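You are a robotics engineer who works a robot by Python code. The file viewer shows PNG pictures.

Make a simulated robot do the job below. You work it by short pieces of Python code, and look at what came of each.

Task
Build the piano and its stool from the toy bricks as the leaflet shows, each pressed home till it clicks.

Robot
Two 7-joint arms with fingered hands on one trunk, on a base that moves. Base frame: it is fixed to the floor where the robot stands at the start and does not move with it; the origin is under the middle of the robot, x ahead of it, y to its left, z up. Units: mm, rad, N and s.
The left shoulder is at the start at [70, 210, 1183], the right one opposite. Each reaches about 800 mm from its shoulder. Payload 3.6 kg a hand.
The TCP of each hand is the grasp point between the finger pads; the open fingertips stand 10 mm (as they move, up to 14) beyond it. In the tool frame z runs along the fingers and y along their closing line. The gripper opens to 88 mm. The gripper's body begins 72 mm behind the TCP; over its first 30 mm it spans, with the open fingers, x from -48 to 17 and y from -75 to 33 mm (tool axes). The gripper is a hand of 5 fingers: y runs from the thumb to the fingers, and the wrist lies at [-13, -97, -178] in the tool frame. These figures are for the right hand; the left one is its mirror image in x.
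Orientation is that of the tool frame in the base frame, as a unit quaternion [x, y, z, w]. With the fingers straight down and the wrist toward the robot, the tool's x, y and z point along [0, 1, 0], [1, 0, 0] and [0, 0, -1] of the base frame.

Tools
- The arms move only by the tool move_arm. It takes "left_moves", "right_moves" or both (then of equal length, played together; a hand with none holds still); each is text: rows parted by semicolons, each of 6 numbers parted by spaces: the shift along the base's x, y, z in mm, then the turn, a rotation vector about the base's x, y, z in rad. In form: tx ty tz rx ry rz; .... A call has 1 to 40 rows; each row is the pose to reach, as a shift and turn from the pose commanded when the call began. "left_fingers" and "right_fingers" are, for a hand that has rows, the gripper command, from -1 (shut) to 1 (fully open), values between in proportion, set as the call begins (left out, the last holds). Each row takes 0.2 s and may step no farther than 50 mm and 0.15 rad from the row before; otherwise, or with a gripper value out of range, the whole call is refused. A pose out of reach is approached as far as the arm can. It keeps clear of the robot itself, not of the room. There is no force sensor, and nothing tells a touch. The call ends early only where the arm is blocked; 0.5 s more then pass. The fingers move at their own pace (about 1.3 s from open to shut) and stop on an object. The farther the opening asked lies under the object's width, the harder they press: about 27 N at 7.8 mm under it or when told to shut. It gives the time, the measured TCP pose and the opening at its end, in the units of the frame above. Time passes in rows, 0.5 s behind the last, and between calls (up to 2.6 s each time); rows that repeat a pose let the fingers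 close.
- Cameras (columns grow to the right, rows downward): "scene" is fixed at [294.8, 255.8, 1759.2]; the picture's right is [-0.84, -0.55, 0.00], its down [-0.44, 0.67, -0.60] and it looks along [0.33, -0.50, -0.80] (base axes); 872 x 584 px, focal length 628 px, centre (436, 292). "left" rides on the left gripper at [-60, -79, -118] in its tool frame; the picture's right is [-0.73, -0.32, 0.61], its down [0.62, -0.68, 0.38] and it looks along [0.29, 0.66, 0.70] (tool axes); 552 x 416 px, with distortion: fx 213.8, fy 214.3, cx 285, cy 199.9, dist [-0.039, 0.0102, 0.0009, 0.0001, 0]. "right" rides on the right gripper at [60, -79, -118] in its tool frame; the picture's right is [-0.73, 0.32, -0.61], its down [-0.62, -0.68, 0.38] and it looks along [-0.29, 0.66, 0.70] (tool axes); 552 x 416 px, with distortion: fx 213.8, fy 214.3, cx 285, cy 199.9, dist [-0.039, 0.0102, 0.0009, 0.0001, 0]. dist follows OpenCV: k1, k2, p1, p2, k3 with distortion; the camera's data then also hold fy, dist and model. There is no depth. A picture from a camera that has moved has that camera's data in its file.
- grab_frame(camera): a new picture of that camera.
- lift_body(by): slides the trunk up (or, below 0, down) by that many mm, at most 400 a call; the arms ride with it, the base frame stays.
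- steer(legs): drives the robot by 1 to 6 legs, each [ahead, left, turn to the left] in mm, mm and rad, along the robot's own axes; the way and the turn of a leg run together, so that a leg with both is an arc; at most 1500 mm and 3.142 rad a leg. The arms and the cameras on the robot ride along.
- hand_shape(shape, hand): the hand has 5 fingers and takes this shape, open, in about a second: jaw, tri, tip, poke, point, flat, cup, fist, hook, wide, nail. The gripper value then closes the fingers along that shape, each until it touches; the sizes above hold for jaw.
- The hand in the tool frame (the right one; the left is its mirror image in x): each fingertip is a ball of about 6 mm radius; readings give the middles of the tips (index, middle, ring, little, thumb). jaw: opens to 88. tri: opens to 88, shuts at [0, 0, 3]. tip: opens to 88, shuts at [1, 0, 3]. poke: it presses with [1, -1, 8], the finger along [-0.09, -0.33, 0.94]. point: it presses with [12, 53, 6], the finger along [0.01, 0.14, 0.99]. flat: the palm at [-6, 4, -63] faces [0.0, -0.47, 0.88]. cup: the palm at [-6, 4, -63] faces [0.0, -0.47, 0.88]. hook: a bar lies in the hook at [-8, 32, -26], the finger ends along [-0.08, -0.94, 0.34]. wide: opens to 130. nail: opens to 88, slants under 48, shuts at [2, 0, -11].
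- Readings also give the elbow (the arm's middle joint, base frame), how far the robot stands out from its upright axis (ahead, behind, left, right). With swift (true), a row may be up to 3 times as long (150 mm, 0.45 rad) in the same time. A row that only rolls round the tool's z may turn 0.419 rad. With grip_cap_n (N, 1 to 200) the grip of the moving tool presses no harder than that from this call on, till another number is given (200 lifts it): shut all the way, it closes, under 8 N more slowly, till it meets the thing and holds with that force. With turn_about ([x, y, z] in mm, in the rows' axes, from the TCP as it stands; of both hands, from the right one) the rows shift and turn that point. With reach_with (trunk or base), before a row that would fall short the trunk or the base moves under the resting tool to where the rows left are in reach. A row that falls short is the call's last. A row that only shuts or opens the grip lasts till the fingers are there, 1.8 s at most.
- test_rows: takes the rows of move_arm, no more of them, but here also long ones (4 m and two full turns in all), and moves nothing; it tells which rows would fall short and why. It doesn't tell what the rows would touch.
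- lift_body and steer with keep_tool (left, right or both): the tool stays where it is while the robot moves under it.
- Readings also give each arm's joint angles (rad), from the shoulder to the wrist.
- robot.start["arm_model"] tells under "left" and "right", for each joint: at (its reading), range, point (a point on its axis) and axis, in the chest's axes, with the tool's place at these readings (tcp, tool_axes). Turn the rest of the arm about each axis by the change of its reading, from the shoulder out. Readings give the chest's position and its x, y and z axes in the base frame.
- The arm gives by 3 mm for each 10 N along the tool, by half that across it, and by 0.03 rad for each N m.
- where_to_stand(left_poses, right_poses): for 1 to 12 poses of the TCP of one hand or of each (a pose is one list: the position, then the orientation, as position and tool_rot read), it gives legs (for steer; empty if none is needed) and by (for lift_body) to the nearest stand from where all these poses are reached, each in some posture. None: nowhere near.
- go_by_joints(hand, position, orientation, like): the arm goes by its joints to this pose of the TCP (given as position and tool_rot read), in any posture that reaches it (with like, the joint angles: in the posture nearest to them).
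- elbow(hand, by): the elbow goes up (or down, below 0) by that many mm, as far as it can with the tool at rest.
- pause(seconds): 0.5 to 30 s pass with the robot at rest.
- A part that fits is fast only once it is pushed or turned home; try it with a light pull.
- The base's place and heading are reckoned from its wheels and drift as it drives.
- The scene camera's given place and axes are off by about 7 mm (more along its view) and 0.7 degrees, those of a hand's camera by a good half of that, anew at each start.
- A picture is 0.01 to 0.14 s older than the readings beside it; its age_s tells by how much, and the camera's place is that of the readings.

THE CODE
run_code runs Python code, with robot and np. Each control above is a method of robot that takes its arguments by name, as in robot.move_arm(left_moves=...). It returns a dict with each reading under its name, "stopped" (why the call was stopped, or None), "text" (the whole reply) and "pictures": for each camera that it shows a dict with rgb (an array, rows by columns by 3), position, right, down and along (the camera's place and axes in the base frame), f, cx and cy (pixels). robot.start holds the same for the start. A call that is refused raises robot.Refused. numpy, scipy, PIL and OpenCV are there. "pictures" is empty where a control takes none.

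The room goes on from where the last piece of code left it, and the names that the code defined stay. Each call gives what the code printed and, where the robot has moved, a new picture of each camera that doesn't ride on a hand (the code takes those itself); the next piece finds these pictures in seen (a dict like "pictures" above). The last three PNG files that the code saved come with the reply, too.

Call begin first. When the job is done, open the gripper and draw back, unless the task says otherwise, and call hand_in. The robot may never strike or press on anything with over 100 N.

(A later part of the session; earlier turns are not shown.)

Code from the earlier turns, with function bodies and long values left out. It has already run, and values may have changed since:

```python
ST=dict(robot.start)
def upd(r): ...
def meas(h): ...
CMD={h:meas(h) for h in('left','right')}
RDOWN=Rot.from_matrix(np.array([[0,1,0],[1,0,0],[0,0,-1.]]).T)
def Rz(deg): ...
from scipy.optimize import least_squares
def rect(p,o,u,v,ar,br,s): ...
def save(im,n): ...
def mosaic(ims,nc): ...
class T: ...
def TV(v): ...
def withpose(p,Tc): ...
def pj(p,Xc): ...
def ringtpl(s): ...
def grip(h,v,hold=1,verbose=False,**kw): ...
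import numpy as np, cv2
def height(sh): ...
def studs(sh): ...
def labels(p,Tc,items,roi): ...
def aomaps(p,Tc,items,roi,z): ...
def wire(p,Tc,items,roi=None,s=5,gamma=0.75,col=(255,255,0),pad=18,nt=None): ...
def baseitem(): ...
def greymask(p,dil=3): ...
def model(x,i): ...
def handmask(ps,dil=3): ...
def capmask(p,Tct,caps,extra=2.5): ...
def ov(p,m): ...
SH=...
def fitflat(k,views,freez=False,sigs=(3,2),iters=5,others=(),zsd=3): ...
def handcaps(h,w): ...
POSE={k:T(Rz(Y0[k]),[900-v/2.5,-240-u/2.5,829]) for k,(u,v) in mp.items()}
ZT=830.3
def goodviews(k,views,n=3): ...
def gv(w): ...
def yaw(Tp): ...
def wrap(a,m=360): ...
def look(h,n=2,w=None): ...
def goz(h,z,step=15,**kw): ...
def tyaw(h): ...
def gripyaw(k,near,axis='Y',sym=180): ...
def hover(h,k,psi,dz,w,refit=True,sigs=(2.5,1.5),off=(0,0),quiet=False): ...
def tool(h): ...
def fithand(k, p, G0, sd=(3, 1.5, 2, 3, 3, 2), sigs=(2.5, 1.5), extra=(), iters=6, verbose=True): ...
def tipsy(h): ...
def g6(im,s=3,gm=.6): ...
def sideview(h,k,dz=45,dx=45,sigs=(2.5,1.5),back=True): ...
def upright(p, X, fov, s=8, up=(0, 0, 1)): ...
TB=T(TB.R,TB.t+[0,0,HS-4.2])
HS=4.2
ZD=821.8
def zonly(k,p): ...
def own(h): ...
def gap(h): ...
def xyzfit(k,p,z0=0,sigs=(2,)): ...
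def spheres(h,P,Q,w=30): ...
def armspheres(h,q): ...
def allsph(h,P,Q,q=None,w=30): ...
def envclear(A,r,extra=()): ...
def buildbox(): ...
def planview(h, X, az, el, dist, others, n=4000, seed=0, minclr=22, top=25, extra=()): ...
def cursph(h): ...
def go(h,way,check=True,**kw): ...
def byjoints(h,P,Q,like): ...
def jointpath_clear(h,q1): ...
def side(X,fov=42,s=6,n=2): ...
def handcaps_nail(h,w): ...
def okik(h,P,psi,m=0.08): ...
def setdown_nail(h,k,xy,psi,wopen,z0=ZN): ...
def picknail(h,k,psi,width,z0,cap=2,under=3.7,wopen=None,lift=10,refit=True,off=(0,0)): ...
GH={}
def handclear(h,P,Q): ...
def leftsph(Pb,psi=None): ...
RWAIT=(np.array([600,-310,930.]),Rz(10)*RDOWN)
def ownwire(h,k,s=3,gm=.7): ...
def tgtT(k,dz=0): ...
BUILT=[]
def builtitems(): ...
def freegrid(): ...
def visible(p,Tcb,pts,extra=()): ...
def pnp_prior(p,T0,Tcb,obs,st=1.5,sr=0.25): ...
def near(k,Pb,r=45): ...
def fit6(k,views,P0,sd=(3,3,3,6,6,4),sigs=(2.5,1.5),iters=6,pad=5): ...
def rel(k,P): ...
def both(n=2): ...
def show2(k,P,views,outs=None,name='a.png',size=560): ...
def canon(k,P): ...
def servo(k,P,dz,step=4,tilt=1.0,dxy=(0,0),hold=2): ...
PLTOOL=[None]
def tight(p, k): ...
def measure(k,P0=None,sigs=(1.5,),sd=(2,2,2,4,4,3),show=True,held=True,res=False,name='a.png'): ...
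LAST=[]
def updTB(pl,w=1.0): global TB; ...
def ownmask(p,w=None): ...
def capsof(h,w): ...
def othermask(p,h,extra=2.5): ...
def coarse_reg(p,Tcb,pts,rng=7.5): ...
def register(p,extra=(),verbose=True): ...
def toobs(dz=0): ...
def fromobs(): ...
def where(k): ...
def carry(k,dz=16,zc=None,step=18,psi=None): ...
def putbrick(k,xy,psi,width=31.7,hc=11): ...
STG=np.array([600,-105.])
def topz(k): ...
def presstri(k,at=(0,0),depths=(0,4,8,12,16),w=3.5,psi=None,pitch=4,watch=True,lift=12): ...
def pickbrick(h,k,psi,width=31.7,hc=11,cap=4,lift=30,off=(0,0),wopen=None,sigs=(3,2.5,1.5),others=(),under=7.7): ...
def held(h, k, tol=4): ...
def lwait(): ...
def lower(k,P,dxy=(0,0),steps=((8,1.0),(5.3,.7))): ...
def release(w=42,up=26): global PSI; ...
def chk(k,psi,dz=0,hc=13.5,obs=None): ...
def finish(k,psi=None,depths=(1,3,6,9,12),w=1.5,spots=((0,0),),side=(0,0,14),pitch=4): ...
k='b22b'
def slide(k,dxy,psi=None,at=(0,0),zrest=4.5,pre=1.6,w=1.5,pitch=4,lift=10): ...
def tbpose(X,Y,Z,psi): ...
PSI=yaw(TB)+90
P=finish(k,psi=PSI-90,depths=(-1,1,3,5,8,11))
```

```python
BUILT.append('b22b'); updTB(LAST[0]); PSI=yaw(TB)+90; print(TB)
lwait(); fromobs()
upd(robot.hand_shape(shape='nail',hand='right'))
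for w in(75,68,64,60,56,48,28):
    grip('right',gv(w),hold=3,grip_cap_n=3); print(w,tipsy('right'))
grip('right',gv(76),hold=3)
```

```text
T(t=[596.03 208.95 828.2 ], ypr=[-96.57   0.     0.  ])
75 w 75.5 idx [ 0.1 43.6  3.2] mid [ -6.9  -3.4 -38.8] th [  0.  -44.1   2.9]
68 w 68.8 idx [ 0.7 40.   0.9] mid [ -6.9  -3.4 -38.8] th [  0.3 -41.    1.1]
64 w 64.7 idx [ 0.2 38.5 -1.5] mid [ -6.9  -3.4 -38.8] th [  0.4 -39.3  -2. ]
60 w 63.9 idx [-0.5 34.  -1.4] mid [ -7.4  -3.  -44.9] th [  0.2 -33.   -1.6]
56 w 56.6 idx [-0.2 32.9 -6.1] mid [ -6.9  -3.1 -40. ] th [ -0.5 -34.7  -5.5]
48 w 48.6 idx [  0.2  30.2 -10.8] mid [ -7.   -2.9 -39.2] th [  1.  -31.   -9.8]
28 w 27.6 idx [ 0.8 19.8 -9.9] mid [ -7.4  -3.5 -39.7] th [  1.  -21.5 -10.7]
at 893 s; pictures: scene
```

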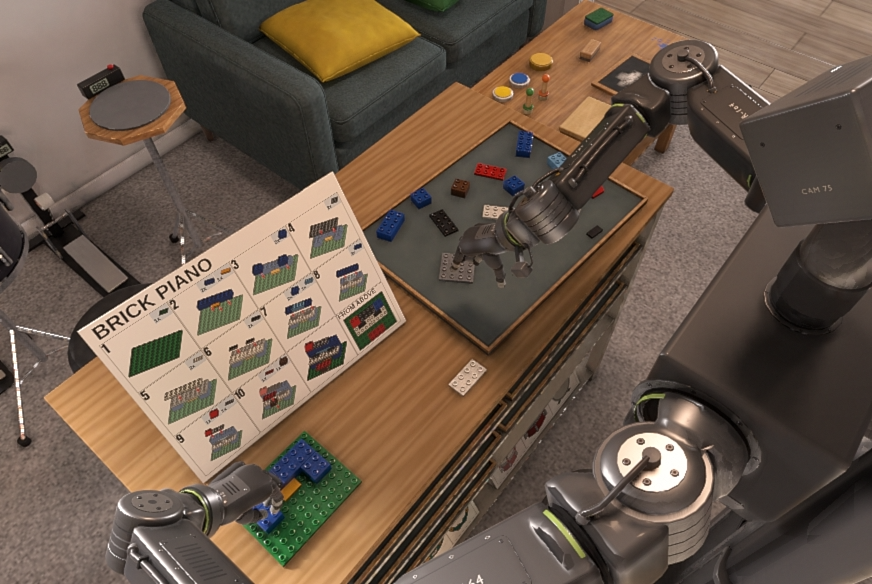

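```python
k2='grey1'; h='right'
psi=gripyaw(k2,0,sym=90); print(psi)
p=hover(h,k2,psi,32,76)
psi=gripyaw(k2,psi,sym=90)
p2=hover(h,k2,psi,22,76)
save(mosaic([wire(p,p['Tc'],[(SH[k2],POSE[k2])],s=3,gamma=.7,pad=40),wire(p2,p2['Tc'],[(SH[k2],POSE[k2])],s=3,gamma=.7,pad=40)],2),'a.png')
```

```text
27.579198777866537
right at [ 674.1 -374.1  861.8] err [ 0.4  -0.74 -0.5 ] rot err [-0.2   0.12 -0.1 ] w 78.2 t 894.7
grey1 T(t=[ 674.53 -376.69  830.3 ], ypr=[26.86  0.    0.  ]) d [ 0.83 -3.33 -0.72] sd [0.2  0.21 0.38] rms [10.8]
right at [ 675.3 -377.3  853. ] err [ 0.77 -0.61  0.7 ] rot err [-0.23  0.28  0.21] w 78.2 t 895.8
grey1 T(t=[ 675.14 -377.19  830.3 ], ypr=[26.31  0.    0.  ]) d [ 0.6  -0.5  -0.56] sd [0.19 0.19 0.34] rms [10.7]
at 896 s; pictures: scene, a.png
```

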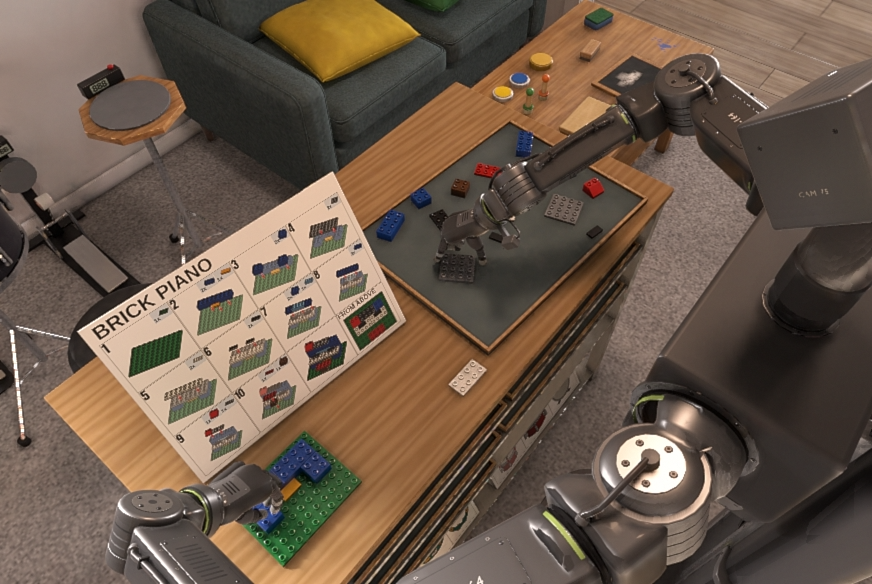

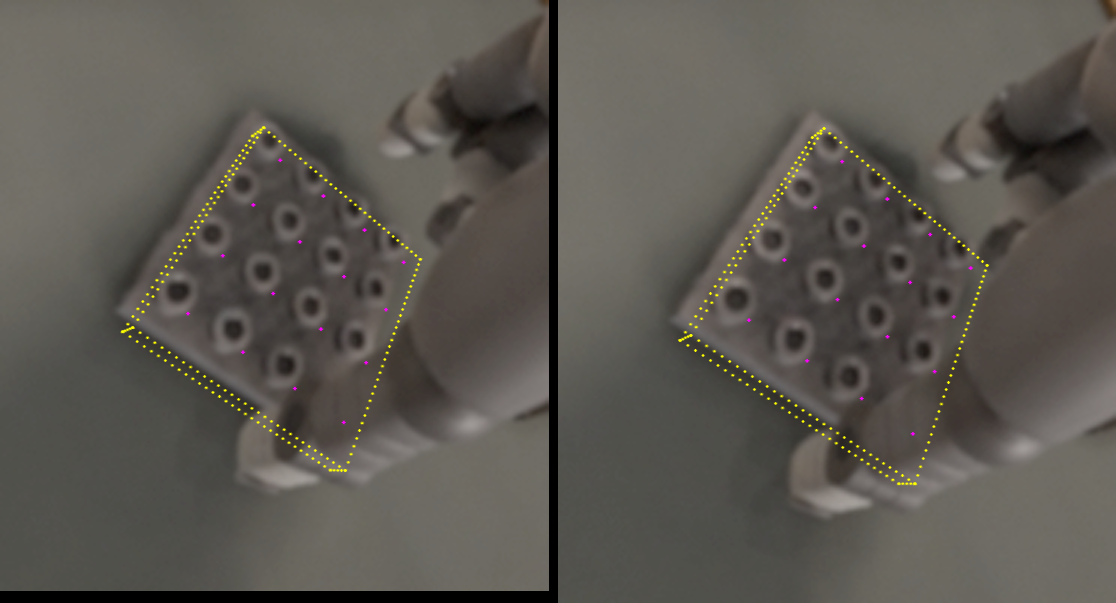

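```python
def studpts(k):
    nx,ny=SH[k][:2]; z=height(SH[k])+HS
    return np.array([[(i-(nx-1)/2)*16,(j-(ny-1)/2)*16,z] for i in range(nx) for j in range(ny)])
def unmasked(p,Tcp,pts,m=3.5):
    H,W=p['rgb'].shape[:2]; ok=np.ones(len(pts),bool)
    for dx,dy in((0,0),(m,0),(-m,0),(0,m),(0,-m)):
        Xc=Tcp.inv()(pts+[dx,dy,0]); uv=pj(p,Xc); ok&=(Xc[:,2]>20)&(uv[:,0]>2)&(uv[:,1]>2)&(uv[:,0]<W-3)&(uv[:,1]<H-3)
        ok&=~p['mask'][np.clip(uv[:,1].astype(int),0,H-1),np.clip(uv[:,0].astype(int),0,W-1)]
    return pts[ok]
def ringmap(p,Tcp,z,s=4,R=52,off=15):
    im=rect(withpose(p,Tcp),np.array([0,0,z]),np.array([1.,0,0]),np.array([0,1.,0]),(-R,R),(-R,R),s).astype(np.float32)
    return cv2.filter2D(np.log(im.mean(2)+off),-1,ringtpl(s)),im
def partstuds(k,p,Tcp,rng=7.5,arng=6,win=2.0,thr=0.04,pts=None):
    # Tcp: camera pose in the part's frame; gives (point in part, pixel, score)
    s=4;R=52; pts=unmasked(p,Tcp,studpts(k) if pts is None else pts); 
    if len(pts)==0: return []
    z=pts[0,2]; sc,im=ringmap(p,Tcp,z,s,R); cl=np.clip(sc,-0.2,0.35); best=(-9,)
    dd=np.arange(-rng,rng+.1,0.5); DX,DY=np.meshgrid(dd,dd)
    for a in np.arange(-arng,arng+.1,1.0):
        q=pts[:,:2]@Rz(a).as_matrix()[:2,:2].T
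        u=np.clip(np.round((q[:,0,None,None]+DX+R)*s).astype(int),0,sc.shape[1]-1); v=np.clip(np.round((R-q[:,1,None,None]-DY)*s).astype(int),0,sc.shape[0]-1)
        m=cl[v,u].mean(0); j,i=np.unravel_index(m.argmax(),m.shape)
        if m[j,i]>best[0]: best=(m[j,i],a,DX[j,i],DY[j,i])
    _,a,dx,dy=best; Q=pts[:,:2]@Rz(a).as_matrix()[:2,:2].T+[dx,dy]; out=[]; w=int(win*s)
    for X,q in zip(pts,Q):
        u=int(round((q[0]+R)*s)); v=int(round((R-q[1])*s)); sub=sc[v-w:v+w+1,u-w:u+w+1]; j,i=np.unravel_index(sub.argmax(),sub.shape)
        if min(i,j)==0 or max(i,j)==2*w or sub[j,i]<thr: continue
        di=0.5*(sub[j,i-1]-sub[j,i+1])/(sub[j,i-1]-2*sub[j,i]+sub[j,i+1]); dj=0.5*(sub[j-1,i]-sub[j+1,i])/(sub[j-1,i]-2*sub[j,i]+sub[j+1,i])
        Y=np.array([(u-w+i+di)/s-R,R-(v-w+j+dj)/s,z]); out.append((X,pj(p,Tcp.inv()(Y)),sub[j,i]))
    return out
def studfit(k,views,P0,key='Tc',sd=(10,10,.01,.01,.01,20),rng=7.5,arng=6,verbose=True):
    P=P0; sd=np.array(sd,float)
    for it in range(2):
        obs=[partstuds(k,p,P.inv()*p[key],rng=rng if it==0 else 1.5,arng=arng if it==0 else 1) for p in views]
        def res(Pn): return np.concatenate([(pj(p,(p[key].inv()*Pn)(np.array([o[0] for o in ob])))-np.array([o[1] for o in ob])).ravel() for p,ob in zip(views,obs) if ob])
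        def f(v):
            r=res(P0*TV(v))/0.3; return np.r_[np.sign(r)*np.sqrt(2*np.log1p(r*r/2)),v/sd]
        s=least_squares(f,(P0.inv()*P).vec(),x_scale=np.minimum(sd,1)); s=least_squares(f,s.x,x_scale=np.minimum(sd,1)); P=P0*TV(s.x)
    if verbose: print(k,'studs',[len(o) for o in obs],'score',[round(np.mean([x[2] for x in o]),2) for o in obs if o],'px',round(np.median(np.abs(res(P)))*1.48,2),'d',s.x)
    return P
for q in(p,p2):
    Pn=studfit(k2,[q],POSE[k2]); print(Pn)
POSE[k2]=T(Rz(yaw(Pn)),np.r_[Pn.t[:2],ZT])
print(studfit(k2,[p,p2],POSE[k2],sd=(5,5,5,5,5,5)))
save(mosaic([wire(p,p['Tc'],[(SH[k2],POSE[k2])],s=3,gamma=.7,pad=40),wire(p2,p2['Tc'],[(SH[k2],POSE[k2])],s=3,gamma=.7,pad=40)],2),'a.png')
```

```text
grey1 studs [15] score [np.float32(0.51)] px 0.16 d [ 3.19  5.15  0.    0.   -0.    1.16]
T(t=[ 675.71 -371.16  830.3 ], ypr=[27.47 -0.    0.  ])
grey1 studs [14] score [np.float32(0.52)] px 0.14 d [ 2.55  5.07  0.    0.   -0.    0.88]
T(t=[ 675.17 -371.52  830.3 ], ypr=[27.18 -0.    0.  ])
grey1 studs [15, 14] score [np.float32(0.51), np.float32(0.52)] px 0.35 d [ 0.78 -0.19 -0.62  0.15 -0.55  0.3 ]
T(t=[ 675.95 -371.33  829.68], ypr=[27.48 -0.55  0.14])
at 896 s; pictures: a.png
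```

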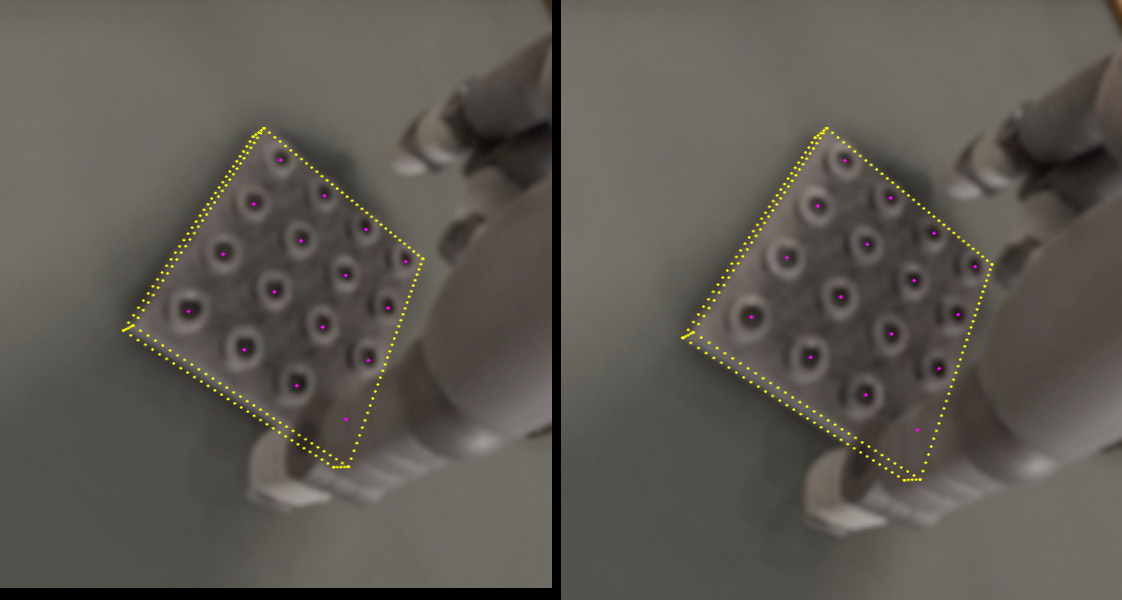

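```python
psi=gripyaw(k2,psi,sym=90); Q=Rz(psi)*RDOWN
xy=(POSE[k2].t-Q.apply([0.4,-0.3,0]))[:2]
go(h,[(np.r_[xy,850],Q)],fingers=gv(72),hold=2,grip_cap_n=3,verbose=False)
goz(h,838,step=4,hold=1); print(tipsy(h))
grip(h,gv(66),hold=2); print(tipsy(h))
goz(h,833.5,step=2,hold=1); print(tipsy(h))
p=look(h); Pn=studfit(k2,[p],POSE[k2],rng=3); 
goz(h,830.3,step=1.2,hold=2,fingers=gv(60)); print(tipsy(h))
p1=look(h); Pn=studfit(k2,[p1],POSE[k2],sd=(5,5,5,5,5,5),rng=3); GH[h]=tool(h).inv()*Pn
goz(h,840,step=3,hold=1); print(tipsy(h))
p2=look(h); Pn=studfit(k2,[p2],tool(h)*GH[h],sd=(5,5,8,8,8,5),rng=5); print(Pn)
save(mosaic([wire(q,q['Tc'],[(SH[k2],P_)],s=3,gamma=.7,pad=40) for q,P_ in((p1,POSE[k2]),(p2,Pn))],2),'a.png')
```

```text
right at [ 675.2 -371.3  837.5] err [-0.42  0.43 -0.5 ] rot err [-0.23  0.28 -0.11] w 73.7 t 898.4
w 73.7 idx [ 0.6 41.2  4. ] mid [ -7.4  -3.1 -41.2] th [ -0.5 -40.2   3.2]
w 70.7 idx [ 0.  37.   4.1] mid [ -6.8  -2.6 -42.7] th [  0.1 -38.1   2.8]
right at [ 676.1 -371.8  836.4] err [ 0.48 -0.07  2.9 ] rot err [-0.02 -0.26 -0.21] w 70.7 t 900.5
w 70.7 idx [ 0.  37.   4.1] mid [ -6.9  -3.5 -43.7] th [  0.1 -38.1   2.8]
grey1 studs [11] score [np.float32(0.45)] px 0.8 d [-0.8   1.3  -0.    0.    0.   -0.19]
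right at [ 676.3 -371.4  836.2] err [0.68 0.33 5.9 ] rot err [ 0.08 -0.31 -0.21] w 70.6 t 901.6
w 70.6 idx [ 0.  37.   4.1] mid [ -6.9  -3.5 -43.7] th [  0.1 -38.1   2.8]
grey1 studs [11] score [np.float32(0.46)] px 0.12 d [ 1.53 -0.97 -7.54  0.71  0.5   0.36]
right at [ 676.5 -371.6  839.7] err [ 0.88  0.13 -0.3 ] rot err [-0.16 -0.04  0.14] w 70.7 t 902.8
w 70.7 idx [ 0.  37.   4.1] mid [ -6.9  -3.5 -43.7] th [  0.1 -38.1   2.8]
grey1 studs [11] score [np.float32(0.48)] px 0.07 d [-0.09  0.41 -0.7  -2.21 -0.3   0.2 ]
T(t=[ 676.7  -371.36  831.77], ypr=[27.75  0.2  -1.5 ])
at 903 s; pictures: scene, a.png
```

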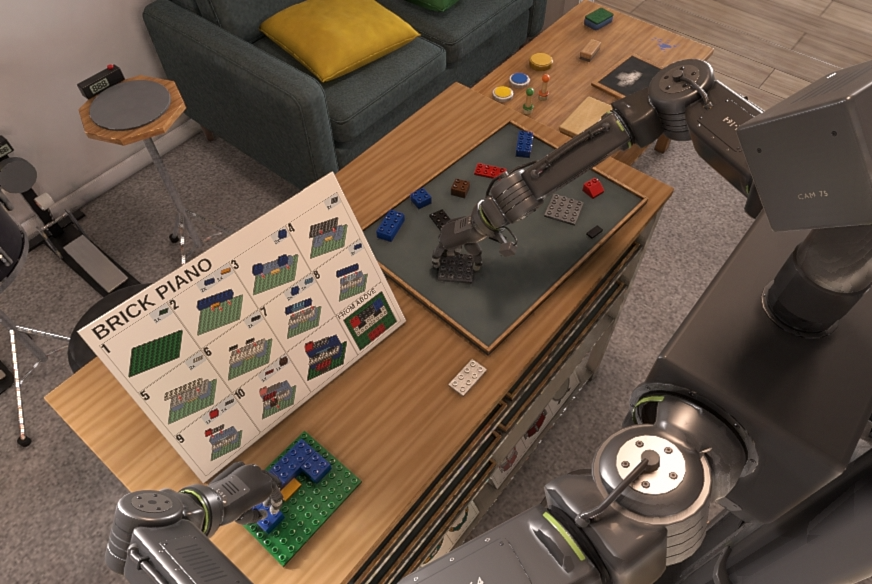

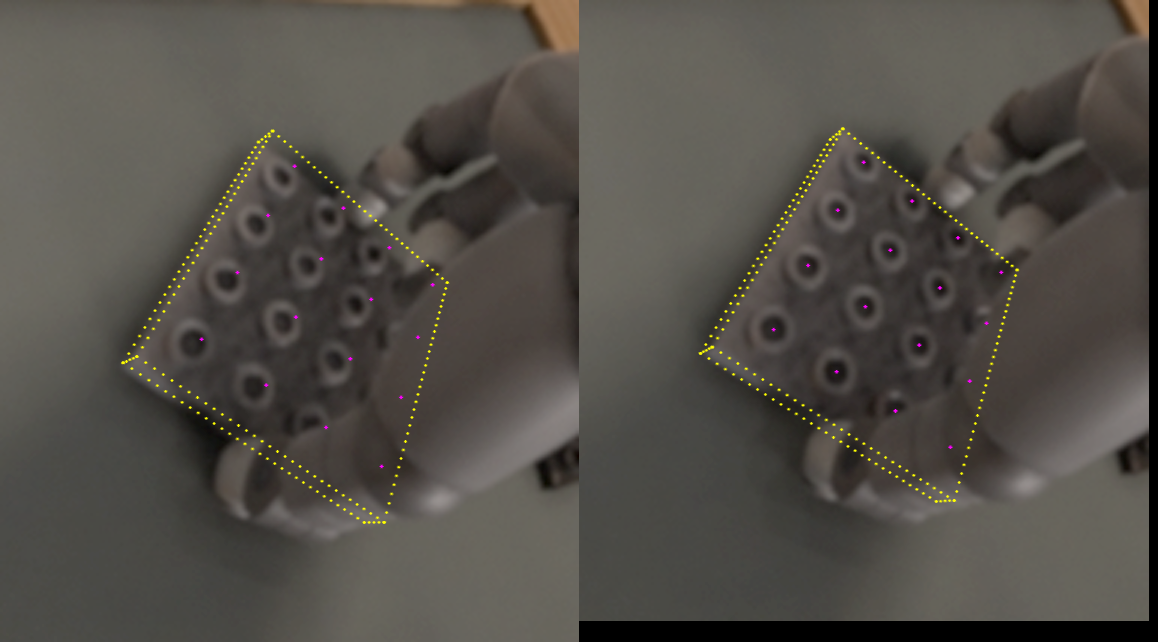

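```python
def inhand(h,k,G=None,rng=4):
    p=look(h); G=G or GH[h]; Pn=studfit(k,[p],tool(h)*G,sd=(5,5,8,8,8,5),rng=rng,verbose=False); Gn=tool(h).inv()*Pn
    print(f't {ST["time"] if "time" in ST else ""} in tool',Gn.t,'world',Pn,'|',tipsy(h)); return Gn,p
print([k_ for k_ in ST])
G,_=inhand(h,k2)
goz(h,845,step=3,hold=1,verbose=False); G,_=inhand(h,k2,G)
for i in range(3):
    grip(h,gv(60),hold=8); G,p=inhand(h,k2,G)
save(wire(p,p['Tc'],[(SH[k2],tool(h)*G)],s=3,gamma=.7,pad=40),'a.png')
```

```text
['stopped', 'text', 'clock', 'left_position', 'left_tool_rot', 'left_grip_width', 'left_shape', 'left_fingertips', 'left_joint angles', 'left_elbow', 'right_position', 'right_tool_rot', 'right_grip_width', 'right_shape', 'right_fingertips', 'right_joint angles', 'right_elbow', 'trunk travel left (down, up)', 'robot x, y, heading', 'stands out', 'chest position', 'chest axes', 'pictures', 'arm_model', "left joints allow a turn about the tool's z of", "right joints allow a turn about the tool's z of", 'left hand out of reach, approached as far as the arm can']
t  in tool [-0.17  1.17  8.27] world T(t=[ 676.74 -371.35  831.73], ypr=[27.77  0.16 -1.51]) | w 70.7 idx [ 0.  37.   4.1] mid [ -6.9  -3.5 -43.7] th [  0.1 -38.1   2.8]
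t  in tool [-0.21  1.    8.08] world T(t=[ 676.61 -371.47  836.92], ypr=[27.59  0.3  -2.36]) | w 70.7 idx [ 0.  37.   4.1] mid [ -6.9  -3.5 -43.7] th [  0.1 -38.1   2.8]
t  in tool [-0.21  1.01  8.1 ] world T(t=[ 676.62 -371.46  836.9 ], ypr=[27.62  0.27 -2.26]) | w 70.7 idx [ 0.  37.   4.1] mid [ -6.9  -3.5 -43.7] th [  0.1 -38.1   2.8]
t  in tool [-0.2   1.    8.09] world T(t=[ 676.61 -371.45  836.91], ypr=[27.61  0.29 -2.26]) | w 70.7 idx [ 0.  37.   4.1] mid [ -6.9  -3.5 -43.7] th [  0.1 -38.1   2.8]
t  in tool [-0.21  0.99  8.08] world T(t=[ 676.59 -371.47  836.92], ypr=[27.59  0.34 -2.33]) | w 70.7 idx [ 0.  37.   4.1] mid [ -6.9  -3.5 -43.7] th [  0.1 -38.1   2.8]
at 909 s; pictures: scene, a.png
```

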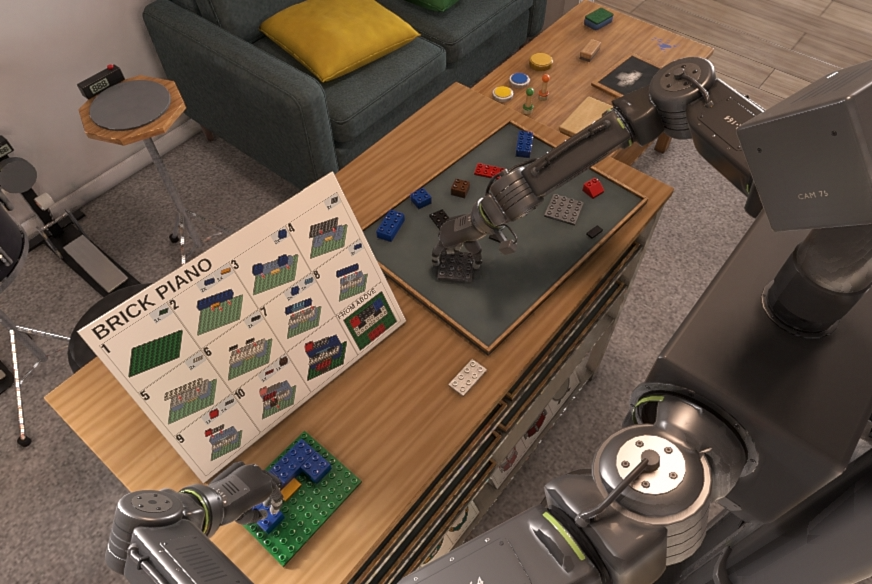

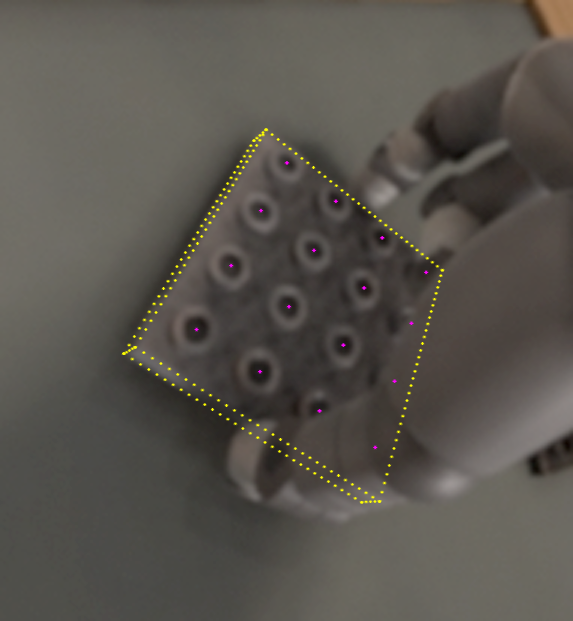

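```python
GH[h]=G
def putplate(k,xy,psi,wopen=78):
    h='right'
    go(h,[(np.r_[CMD[h][0][:2],880],None)],step=10,verbose=False)
    go(h,[((600,-300,885),Rz(0.5*(tyaw(h)+psi))*RDOWN),(np.r_[xy,880],Rz(psi)*RDOWN),(np.r_[xy,840],None)],step=16,astep=0.07,hold=1,verbose=False)
    G,p=inhand(h,k); GH[h]=G
    goz(h,829.3,step=3,hold=1); Pn=tool(h)*G; POSE[k]=T(Rz(yaw(Pn)),np.r_[Pn.t[:2],ZD])
    grip(h,gv(wopen),hold=3); goz(h,860,step=8,hold=1,verbose=False)
    p=look(h); Pn=studfit(k,[p],POSE[k]); POSE[k]=T(Rz(yaw(Pn)),np.r_[Pn.t[:2],ZD]); print(POSE[k])
    go('right',[(np.r_[CMD['right'][0][:2],900],None),RWAIT],step=30,verbose=False)
putplate('grey1',STG,PSI)
```

```text
Traceback (most recent call last):
  File "code137", line 2, in inhand
    p=look(h); G=G or GH[h]; Pn=studfit(k,[p],tool(h)*G,sd=(5,5,8,8,8,5),rng=rng,verbose=False); Gn=tool(h).inv()*Pn
                                ~~~~~~~^^^^^^^^^^^^^^^^^^^^^^^^^^^^^^^^^^^^^^^^^^^^^^^^^^^^^^^^
  File "code135", line 38, in studfit
    s=least_squares(f,(P0.inv()*P).vec(),x_scale=np.minimum(sd,1)); s=least_squares(f,s.x,x_scale=np.minimum(sd,1)); P=P0*TV(s.x)
  File "code135", line 37, in f
    r=res(P0*TV(v))/0.3; return np.r_[np.sign(r)*np.sqrt(2*np.log1p(r*r/2)),v/sd]
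      ~~~^^^^^^^^^^
  File "code135", line 35, in res
    def res(Pn): return np.concatenate([(pj(p,(p[key].inv()*Pn)(np.array([o[0] for o in ob])))-np.array([o[1] for o in ob])).ravel() for p,ob in zip(views,obs) if ob])
                        ~~~~~~~~~~~~~~^^^^^^^^^^^^^^^^^^^^^^^^^^^^^^^^^^^^^^^^^^^^^^^^^^^^^^^^^^^^^^^^^^^^^^^^^^^^^^^^^^^^^^^^^^^^^^^^^^^^^^^^^^^^^^^^^^^^^^^^^^^^^^^^^
ValueError: need at least one array to concatenate
at 916 s; pictures: scene
```

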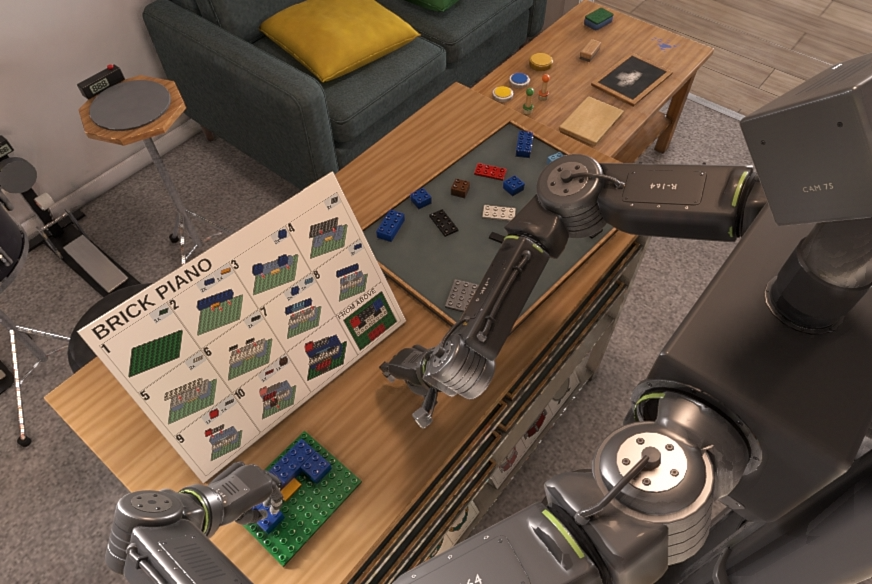

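```python
print(tipsy('right'))
goz('right',885,verbose=False)
go('right',[((600,-250,885),Rz(10)*RDOWN),((625,-335,880),Rz(15)*RDOWN)],step=25,hold=2,fingers=gv(78),verbose=False)
p=look('right'); save(g6(cv2.resize(p['rgb'],None,fx=2,fy=2,interpolation=cv2.INTER_CUBIC),.7),'a.png')
im=rect(withpose(p,p['Tc']),np.array([630,-335,ZT+10.6]),np.array([0,-1.,0]),np.array([1.,0,0]),(-80,80),(-80,80),4); save(g6(im,.7),'e.png')
```

```text
w 60.6 idx [-0.4 35.5 -4.7] mid [ -7.4  -2.1 -39.7] th [ -0.3 -37.1  -4.5]
at 919 s; pictures: scene, a.png, e.png
```

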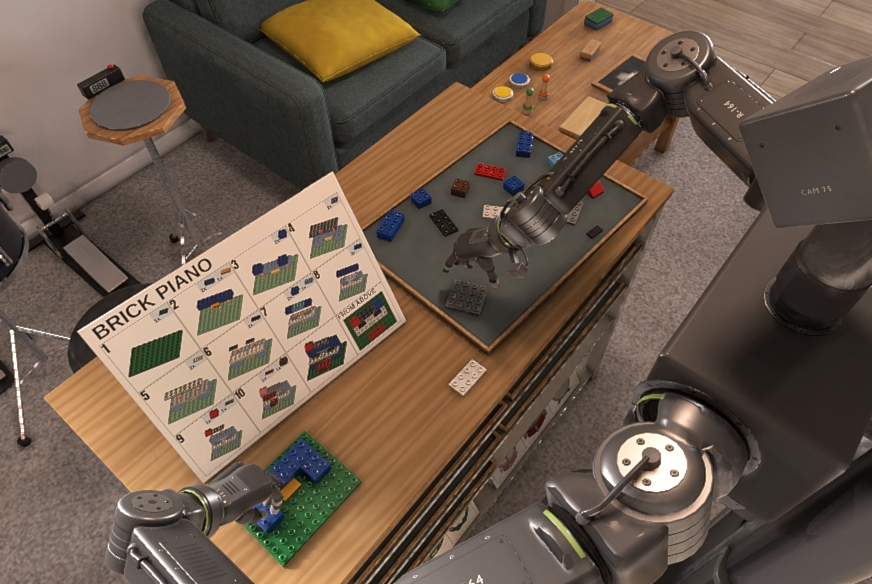

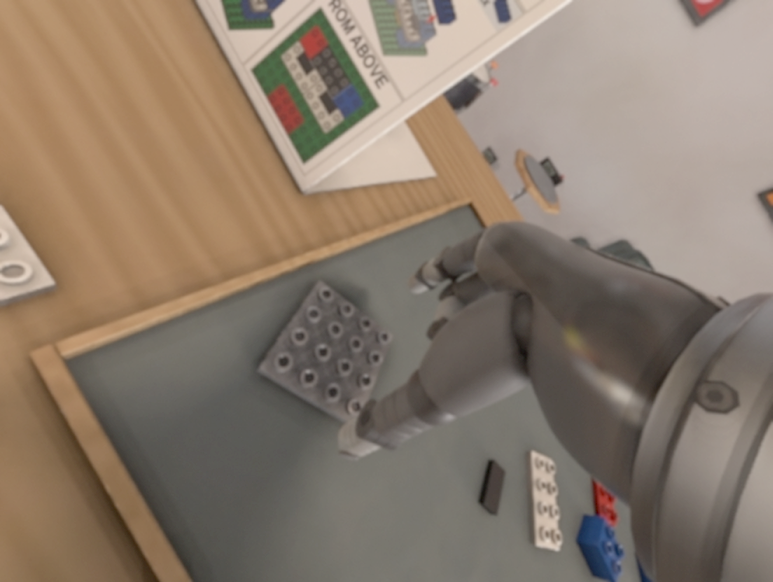

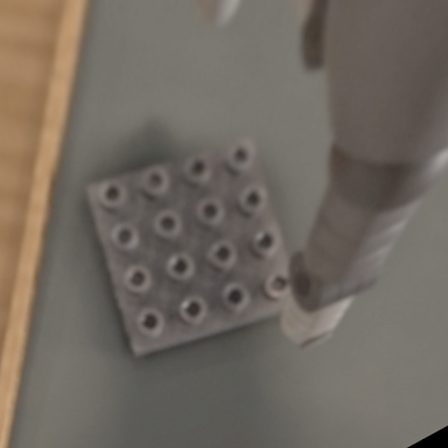

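```python
POSE[k2]=T(Rz(17),[624.6,-324.6,ZT]); Pn=studfit(k2,[p],POSE[k2]); POSE[k2]=T(Rz(yaw(Pn)),np.r_[Pn.t[:2],ZT]); print(POSE[k2])
upd(robot.hand_shape(shape='tri',hand=h))
psi=gripyaw(k2,15,sym=90); Q=Rz(psi)*RDOWN
go(h,[(np.r_[POSE[k2].t[:2],875],Q),(np.r_[POSE[k2].t[:2],852],Q)],fingers=gv(76),hold=2,grip_cap_n=4,verbose=False)
p=look(h); Pn=studfit(k2,[p],POSE[k2]); POSE[k2]=T(Rz(yaw(Pn)),np.r_[Pn.t[:2],ZT]); psi=gripyaw(k2,psi,sym=90); Q=Rz(psi)*RDOWN
xy=(POSE[k2].t-Q.apply([0,-0.3,0]))[:2]
go(h,[(np.r_[xy,845],Q)],fingers=gv(70),hold=1,verbose=False)
goz(h,837.3,step=4,hold=1); print(tipsy(h))
grip(h,gv(62),hold=3); print(tipsy(h))
goz(h,831,step=2,hold=1); print(tipsy(h))
grip(h,gv(57),hold=3); print(tipsy(h))
GH[h]=T(Q,np.r_[xy,838]).inv()*POSE[k2]
goz(h,843,step=3,hold=1); G,p=inhand(h,k2)
save(wire(p,p['Tc'],[(SH[k2],tool(h)*G)],s=3,gamma=.7,pad=40),'a.png')
```

```text
grey1 studs [16] score [np.float32(0.46)] px 0.15 d [ 0.23 -0.3  -0.    0.    0.   -0.54]
T(t=[ 624.91 -324.82  830.3 ], ypr=[16.46  0.    0.  ])
grey1 studs [14] score [np.float32(0.51)] px 0.12 d [-0.1   0.4  -0.    0.    0.    0.09]
right at [ 624.8 -324.3  837.8] err [-0.19  0.08  0.5 ] rot err [-0.23 -0.12  0.03] w 73.6 t 923.1
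w 73.6 idx [ 7.6 42.   4. ] mid [-7.8 40.8  3.2] th [ -0.2 -42.6   3.6]
w 61.9 idx [ 6.3 36.   3.3] mid [-8.1 36.2  3.2] th [  0.  -38.6   2.8]
right at [ 625.9 -324.6  836.9] err [ 0.91 -0.22  5.9 ] rot err [ 0.05 -0.32 -0.2 ] w 61.4 t 926.1
w 61.4 idx [ 6.3 36.   3.3] mid [-7.9 36.6  2. ] th [  0.5 -39.4   2.5]
w 60.2 idx [ 6.2 35.3  3.5] mid [-7.8 36.1  2.9] th [  0.5 -39.4   2.5]
right at [ 625.  -323.7  843. ] err [0.01 0.68 0.  ] rot err [-0.32 -0.05 -0.04] w 53.5 t 928.7
t  in tool [-0.42 -2.72 10.37] world T(t=[ 622.5  -325.56  832.63], ypr=[16.85 -4.66 -0.16]) | w 53.5 idx [ 6.5 31.5  2.5] mid [-7.4 32.5  3.6] th [ -0.1 -35.3   1.1]
at 929 s; pictures: scene, a.png
```

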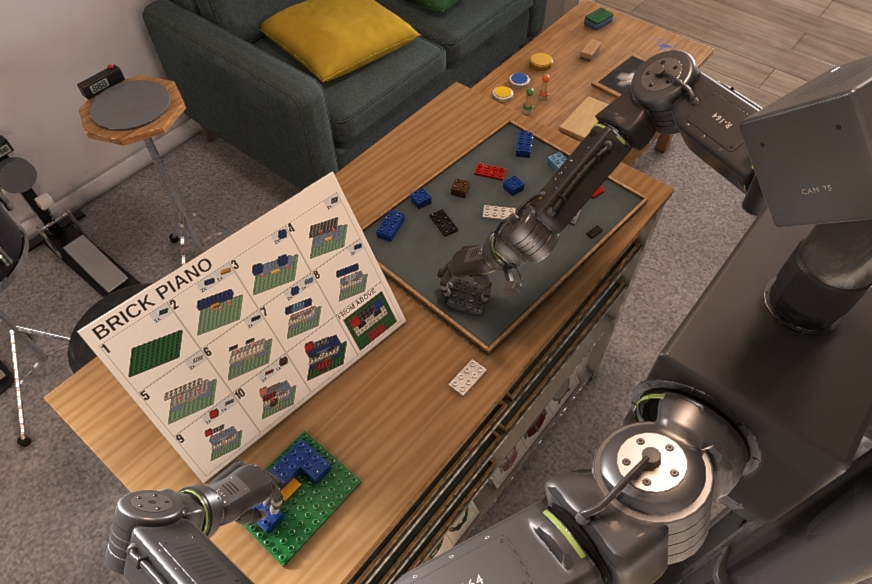

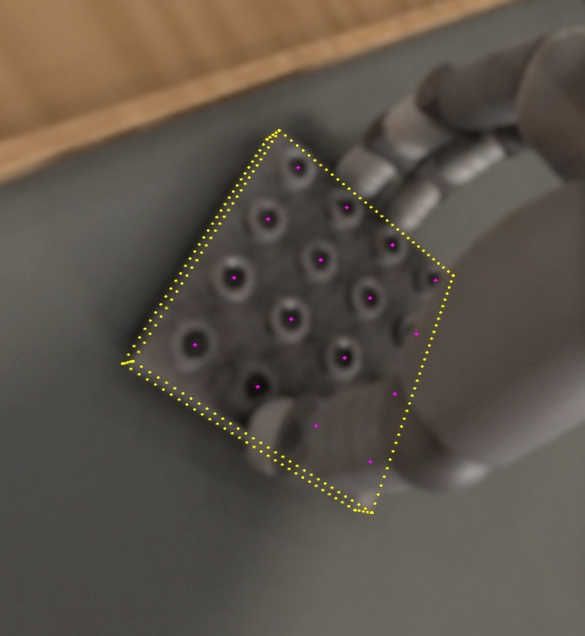

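```python
goz(h,839.5,step=2,verbose=False); grip(h,gv(76),hold=3); goz(h,852,step=6,hold=1,verbose=False)
def refit(h,k,rng=7.5):
    p=look(h); z=POSE[k].t[2]; Pn=studfit(k,[p],POSE[k],rng=rng); POSE[k]=T(Rz(yaw(Pn)),np.r_[Pn.t[:2],z]); return p
def tryplate(h,k,psi,zt,ask,cap,press=6,oy=-1.2,ox=0):
    refit(h,k); psi=gripyaw(k,psi,sym=90); Q=Rz(psi)*RDOWN
    xy=(POSE[k].t-Q.apply([ox,oy,0]))[:2]
    go(h,[(np.r_[xy,zt+8],Q)],fingers=gv(70),hold=2,verbose=False,grip_cap_n=cap)
    goz(h,zt,step=4,hold=1); print(tipsy(h))
    grip(h,gv(ask),hold=4); print(tipsy(h))
    if press: goz(h,zt-press,step=2,hold=1); print(tipsy(h))
    GH[h]=T(Q,np.r_[xy,zt+0.5]).inv()*POSE[k]
    goz(h,zt+6,step=3,hold=1); G,p=inhand(h,k); GH[h]=G; return p
p=tryplate(h,k2,psi,837.3,61.5,4)
save(wire(p,p['Tc'],[(SH[k2],tool(h)*GH[h])],s=3,gamma=.7,pad=40),'a.png')
```

```text
grey1 studs [14] score [np.float32(0.52)] px 0.11 d [-0.74  0.08 -0.    0.    0.    0.69]
right at [ 624.3 -323.9  837.1] err [-0.81  0.34 -0.2 ] rot err [-0.25  0.04 -0.09] w 70.2 t 933.9
w 70.2 idx [ 6.5 41.6  3.8] mid [-7.6 40.6  2.6] th [ -0.1 -42.2   1.4]
w 59.2 idx [ 7.5 36.8  2.8] mid [-7.2 35.8  3.6] th [ -0.5 -37.    2. ]
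right at [ 625.1 -324.1  836.3] err [-0.01  0.14  5.  ] rot err [-0.02 -0.41 -0.32] w 59.2 t 936.7
w 59.2 idx [ 7.5 36.8  2.8] mid [-7.5 36.3  1.9] th [  0.5 -37.2   2.5]
right at [ 624.6 -324.9  843.9] err [-0.51 -0.66  0.6 ] rot err [-0.32 -0.05 -0.16] w 59.3 t 937.9
t  in tool [0.33 0.66 8.08] world T(t=[ 625.64 -323.73  835.22], ypr=[17.4   0.15  1.11]) | w 59.3 idx [ 8.6 37.   2.6] mid [-7.2 36.4  3.1] th [  0.5 -37.2   2.5]
at 938 s; pictures: scene, a.png
```

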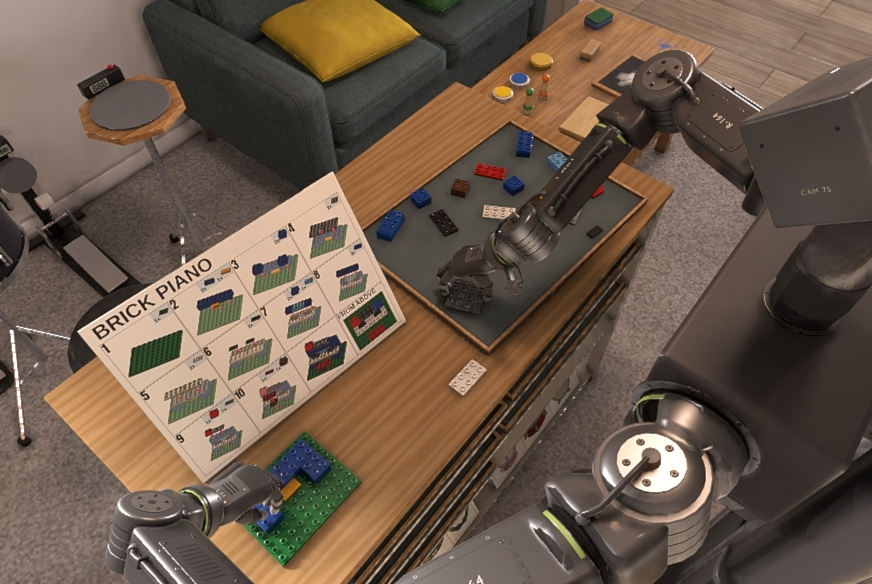

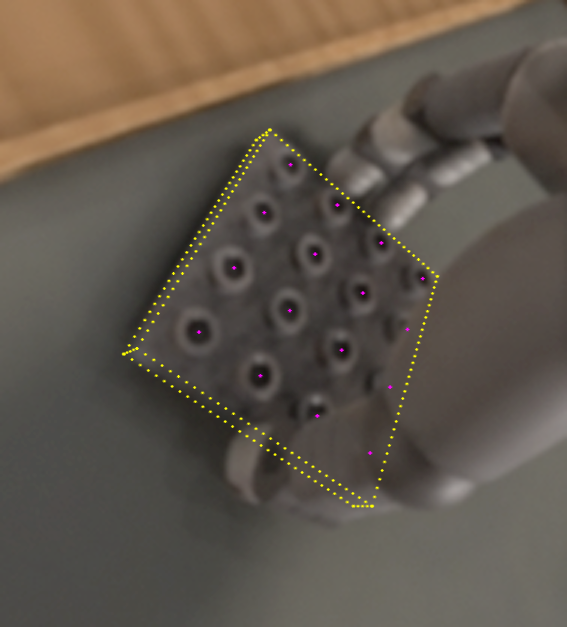

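```python
P0_=CMD[h][0].copy()
for i in range(3):
    go(h,[(P0_+[0,-30,0],None),(P0_+[-15,-20,3],None),(P0_,None)],step=15,hold=1,verbose=False); G,p=inhand(h,k2); GH[h]=G
```

```text
t  in tool [0.35 0.55 8.14] world T(t=[ 625.54 -323.74  835.16], ypr=[17.26  0.23  1.06]) | w 59.3 idx [ 8.6 37.   2.6] mid [-7.2 36.4  3.1] th [  0.5 -37.2   2.5]
t  in tool [-2.68  4.94 11.  ] world T(t=[ 630.63 -325.33  832.3 ], ypr=[16.13 -1.58  4.25]) | w 59.9 idx [ 8.6 37.   2.6] mid [-7.  37.2  3. ] th [  0.5 -37.2   2.5]
t  in tool [-6.75 10.   13.35] world T(t=[ 636.66 -327.72  829.95], ypr=[10.29  0.25  0.72]) | w 60.0 idx [ 8.6 37.   2.6] mid [-7.  37.2  3. ] th [  0.5 -37.2   2.5]
at 943 s; pictures: scene
```

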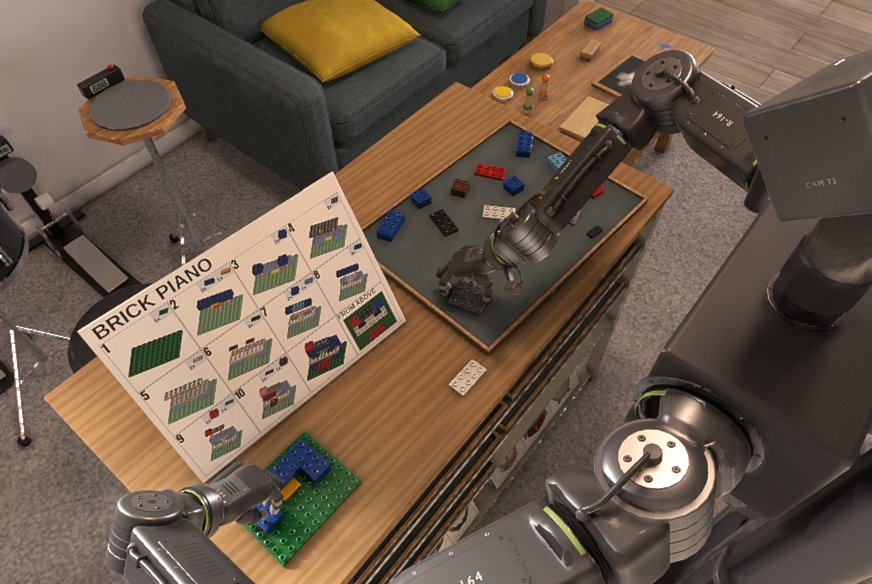

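```python
grip(h,gv(78),hold=2); goz(h,862,step=8,verbose=False)
POSE[k2]=T(Rz(10.3),[636.7,-327.7,ZT])
upd(robot.hand_shape(shape='nail',hand=h))
psi=10.3
go(h,[(np.r_[POSE[k2].t[:2],855],Rz(psi)*RDOWN)],fingers=gv(65.5),hold=4,grip_cap_n=200,verbose=False); print(tipsy(h))
refit(h,k2); psi=gripyaw(k2,psi,sym=90); Q=Rz(psi)*RDOWN
t=np.array(ST[h+'_fingertips']); oy=(t[0,1]+t[4,1])/2
xy=(POSE[k2].t-Q.apply([0.3,-0.4,0]))[:2]
go(h,[(np.r_[xy,846],Q)],hold=1,verbose=False); refit(h,k2,3); xy=(POSE[k2].t-Q.apply([0.3,-0.4,0]))[:2]
go(h,[(np.r_[xy,843],Q)],hold=1,verbose=False)
for z in(837,834,832,830):
    goz(h,z,step=2,hold=1); print(tipsy(h))
    if meas(h)[0][2]-z>2: break
zc=meas(h)[0][2]
grip(h,gv(59),hold=4,grip_cap_n=4); print(tipsy(h))
GH[h]=T(Q,np.r_[xy,zc+1.5]).inv()*POSE[k2]
goz(h,zc+7,step=3,hold=1); G,p=inhand(h,k2); GH[h]=G
save(wire(p,p['Tc'],[(SH[k2],tool(h)*GH[h])],s=3,gamma=.7,pad=40),'a.png')
```

```text
w 65.8 idx [ 0.4 38.4 -0.5] mid [ -6.7  -3.3 -38.5] th [ -2.2 -39.3  -0.9]
grey1 studs [9] score [np.float32(0.54)] px 0.12 d [-0.1  -0.86 -0.    0.    0.   -0.28]
grey1 studs [9] score [np.float32(0.55)] px 0.1 d [ 0.1   0.93 -0.    0.    0.   -0.47]
right at [ 639.2 -327.7  843.3] err [2.06 0.15 6.3 ] rot err [-0.39  0.78  0.12] w 65.5 t 949.9
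w 65.5 idx [-0.1 39.6  0. ] mid [ -6.7  -3.3 -38.5] th [ -2.2 -40.1  -1. ]
w 62.1 idx [-0.3 30.7 -1.4] mid [ -7.   -3.1 -46.3] th [  0.1 -31.9  -2.5]
right at [ 636.9 -327.8  850.1] err [-0.24  0.05 -0.2 ] rot err [-0.07 -0.09  0.28] w 59.3 t 952.9
t  in tool [-0.11 -0.45 20.12] world T(t=[ 636.72 -328.04  830.18], ypr=[9.61 0.55 0.49]) | w 59.3 idx [-0.4 35.6 -4.2] mid [ -6.6  -2.7 -40.1] th [  0.2 -35.8  -4.8]
at 953 s; pictures: scene, a.png
```

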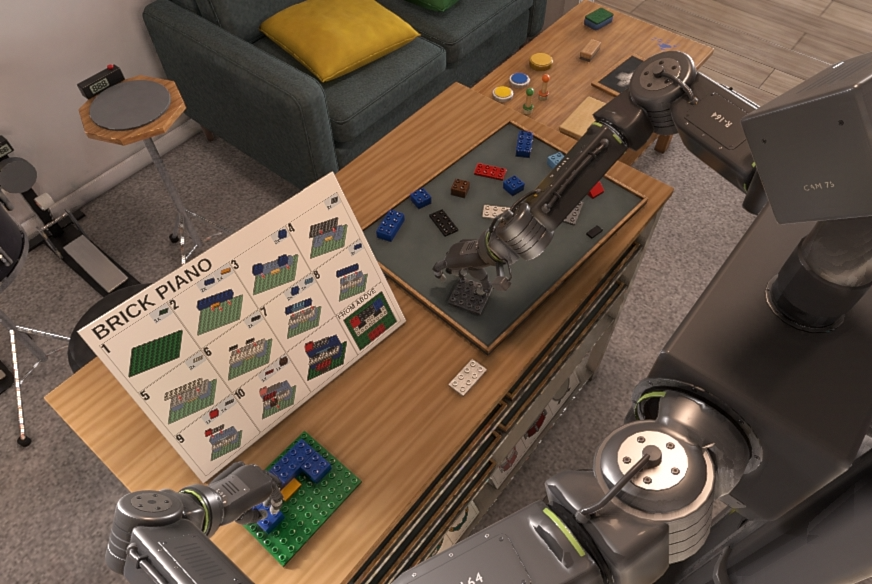

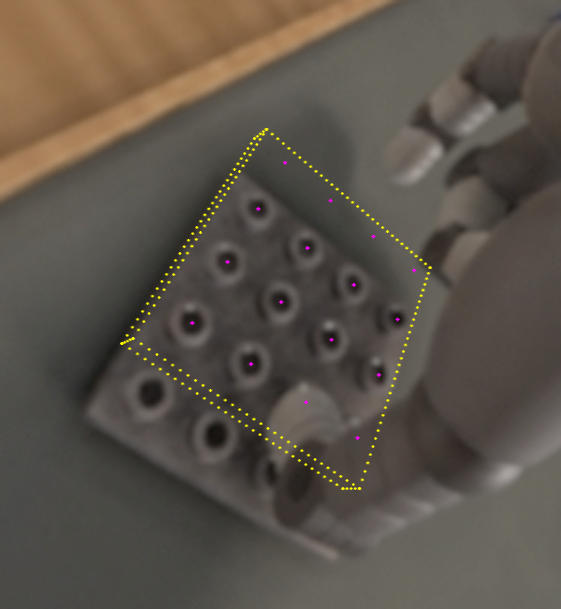

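```python
def dealias(k,p,P,key='Tc'):
    Tcp=P.inv()*p[key]; pts=studpts(k); s=3; R=66; sc,_=ringmap(p,Tcp,pts[0,2],s,R); sc=cv2.dilate(sc,np.ones((7,7),np.uint8)); out=[]
    for dx in(0,-16,16):
        for dy in(0,-16,16):
            q=unmasked(p,Tcp,pts+[dx,dy,0]); v=sc[np.round((R-q[:,1])*s).astype(int),np.round((q[:,0]+R)*s).astype(int)]
            out.append((float((np.minimum(v,0.35)-0.17).sum())+(0.05 if dx==dy==0 else 0),dx,dy,len(q)))
    out.sort(reverse=True)
    if out[0][1:3]!=(0,0): print('alias!',out[:3])
    return P*T(t=[out[0][1],out[0][2],0]),out[0][1:3]!=(0,0)
def refit(h,k,rng=7.5):
    p=look(h); z=POSE[k].t[2]; Pn=studfit(k,[p],POSE[k],rng=rng,verbose=False)
    for _ in range(2):
        Pn,ch=dealias(k,p,Pn)
        if not ch: break
    Pn=studfit(k,[p],Pn,rng=2,arng=1); POSE[k]=T(Rz(yaw(Pn)),np.r_[Pn.t[:2],z]); return p
go(h,[(CMD[h][0]+[0,0,5],None)],fingers=gv(75),hold=2,grip_cap_n=200,verbose=False)
p=refit(h,k2); print(POSE[k2])
save(wire(p,p['Tc'],[(SH[k2],POSE[k2])],s=3,gamma=.7,pad=40),'e.png')
def nailplate(h,k,psi,zf,ask=59,cap=4,w0=65.5,ox=0.3,oy=-0.4,press=3.5):
    # zf: floor height as the arm sees it
    go(h,[(np.r_[POSE[k].t[:2],zf+26],Rz(psi)*RDOWN)],fingers=gv(w0),hold=4,grip_cap_n=200,verbose=False)
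    refit(h,k); psi=gripyaw(k,psi,sym=90); Q=Rz(psi)*RDOWN; f=lambda:(POSE[k].t-Q.apply([ox,oy,0]))[:2]
    go(h,[(np.r_[f(),zf+17],Q)],hold=1,verbose=False); refit(h,k,3); xy=f()
    go(h,[(np.r_[xy,zf+14],Q)],hold=1,verbose=False)
    goz(h,zf+7,step=2.5,hold=1); print(tipsy(h))
    if meas(h)[0][2]-CMD[h][0][2]>1.8: goz(h,zf+26); raise RuntimeError('blocked')
    goz(h,zf+5-press,step=2,hold=1); zc=meas(h)[0][2]
    grip(h,gv(ask),hold=4,grip_cap_n=cap); print(tipsy(h))
    GH[h]=T(Q,np.r_[xy,zc+1.5]).inv()*POSE[k]
    goz(h,zc+7,step=3,hold=1); G,p=inhand(h,k); GH[h]=G; return p
p=nailplate(h,k2,psi,828.5)
save(wire(p,p['Tc'],[(SH[k2],tool(h)*GH[h])],s=3,gamma=.7,pad=40),'a.png')
```

```text
alias! [(2.1673896312713623, -16, 0, 13), (1.4473897218704224, -16, -16, 9), (1.3762646198272706, 0, 0, 14)]
grey1 studs [13] score [np.float32(0.51)] px 0.21 d [ 0.06 -0.01 -0.    0.    0.   -0.08]
T(t=[ 621.29 -330.69  830.3 ], ypr=[9.66 0.   0.  ])
grey1 studs [13] score [np.float32(0.54)] px 0.1 d [ 0. -0. -0.  0.  0.  0.]
grey1 studs [12] score [np.float32(0.52)] px 0.14 d [ 0.  0. -0.  0.  0. -0.]
right at [ 623.3 -331.3  834.8] err [ 0.03 -0.64 -0.7 ] rot err [-0.09  0.07  0.13] w 65.8 t 957.6
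w 65.8 idx [ 0.2 39.1  0.2] mid [ -6.3  -3.6 -38.3] th [  0.3 -40.3  -0.5]
right at [ 622.7 -329.5  835.4] err [-0.57  1.16  5.4 ] rot err [-0.16 -0.01 -0.03] w 65.9 t 959.0
w 64.0 idx [-0.2 37.1 -0.7] mid [ -6.9  -2.9 -45.7] th [ -0.4 -35.1  -1.6]
right at [ 623.7 -332.3  842.3] err [ 0.43 -1.64 -0.1 ] rot err [-0.09  0.07  0.13] w 62.9 t 962.2
t  in tool [ 0.32  1.1  12.07] world T(t=[ 624.3  -330.15  830.33], ypr=[9.53 0.42 0.57]) | w 62.9 idx [ 0.  34.2 -2.1] mid [ -7.3  -3.  -40.6] th [  0.  -34.6  -2.1]
at 962 s; pictures: scene, e.png, a.png
```

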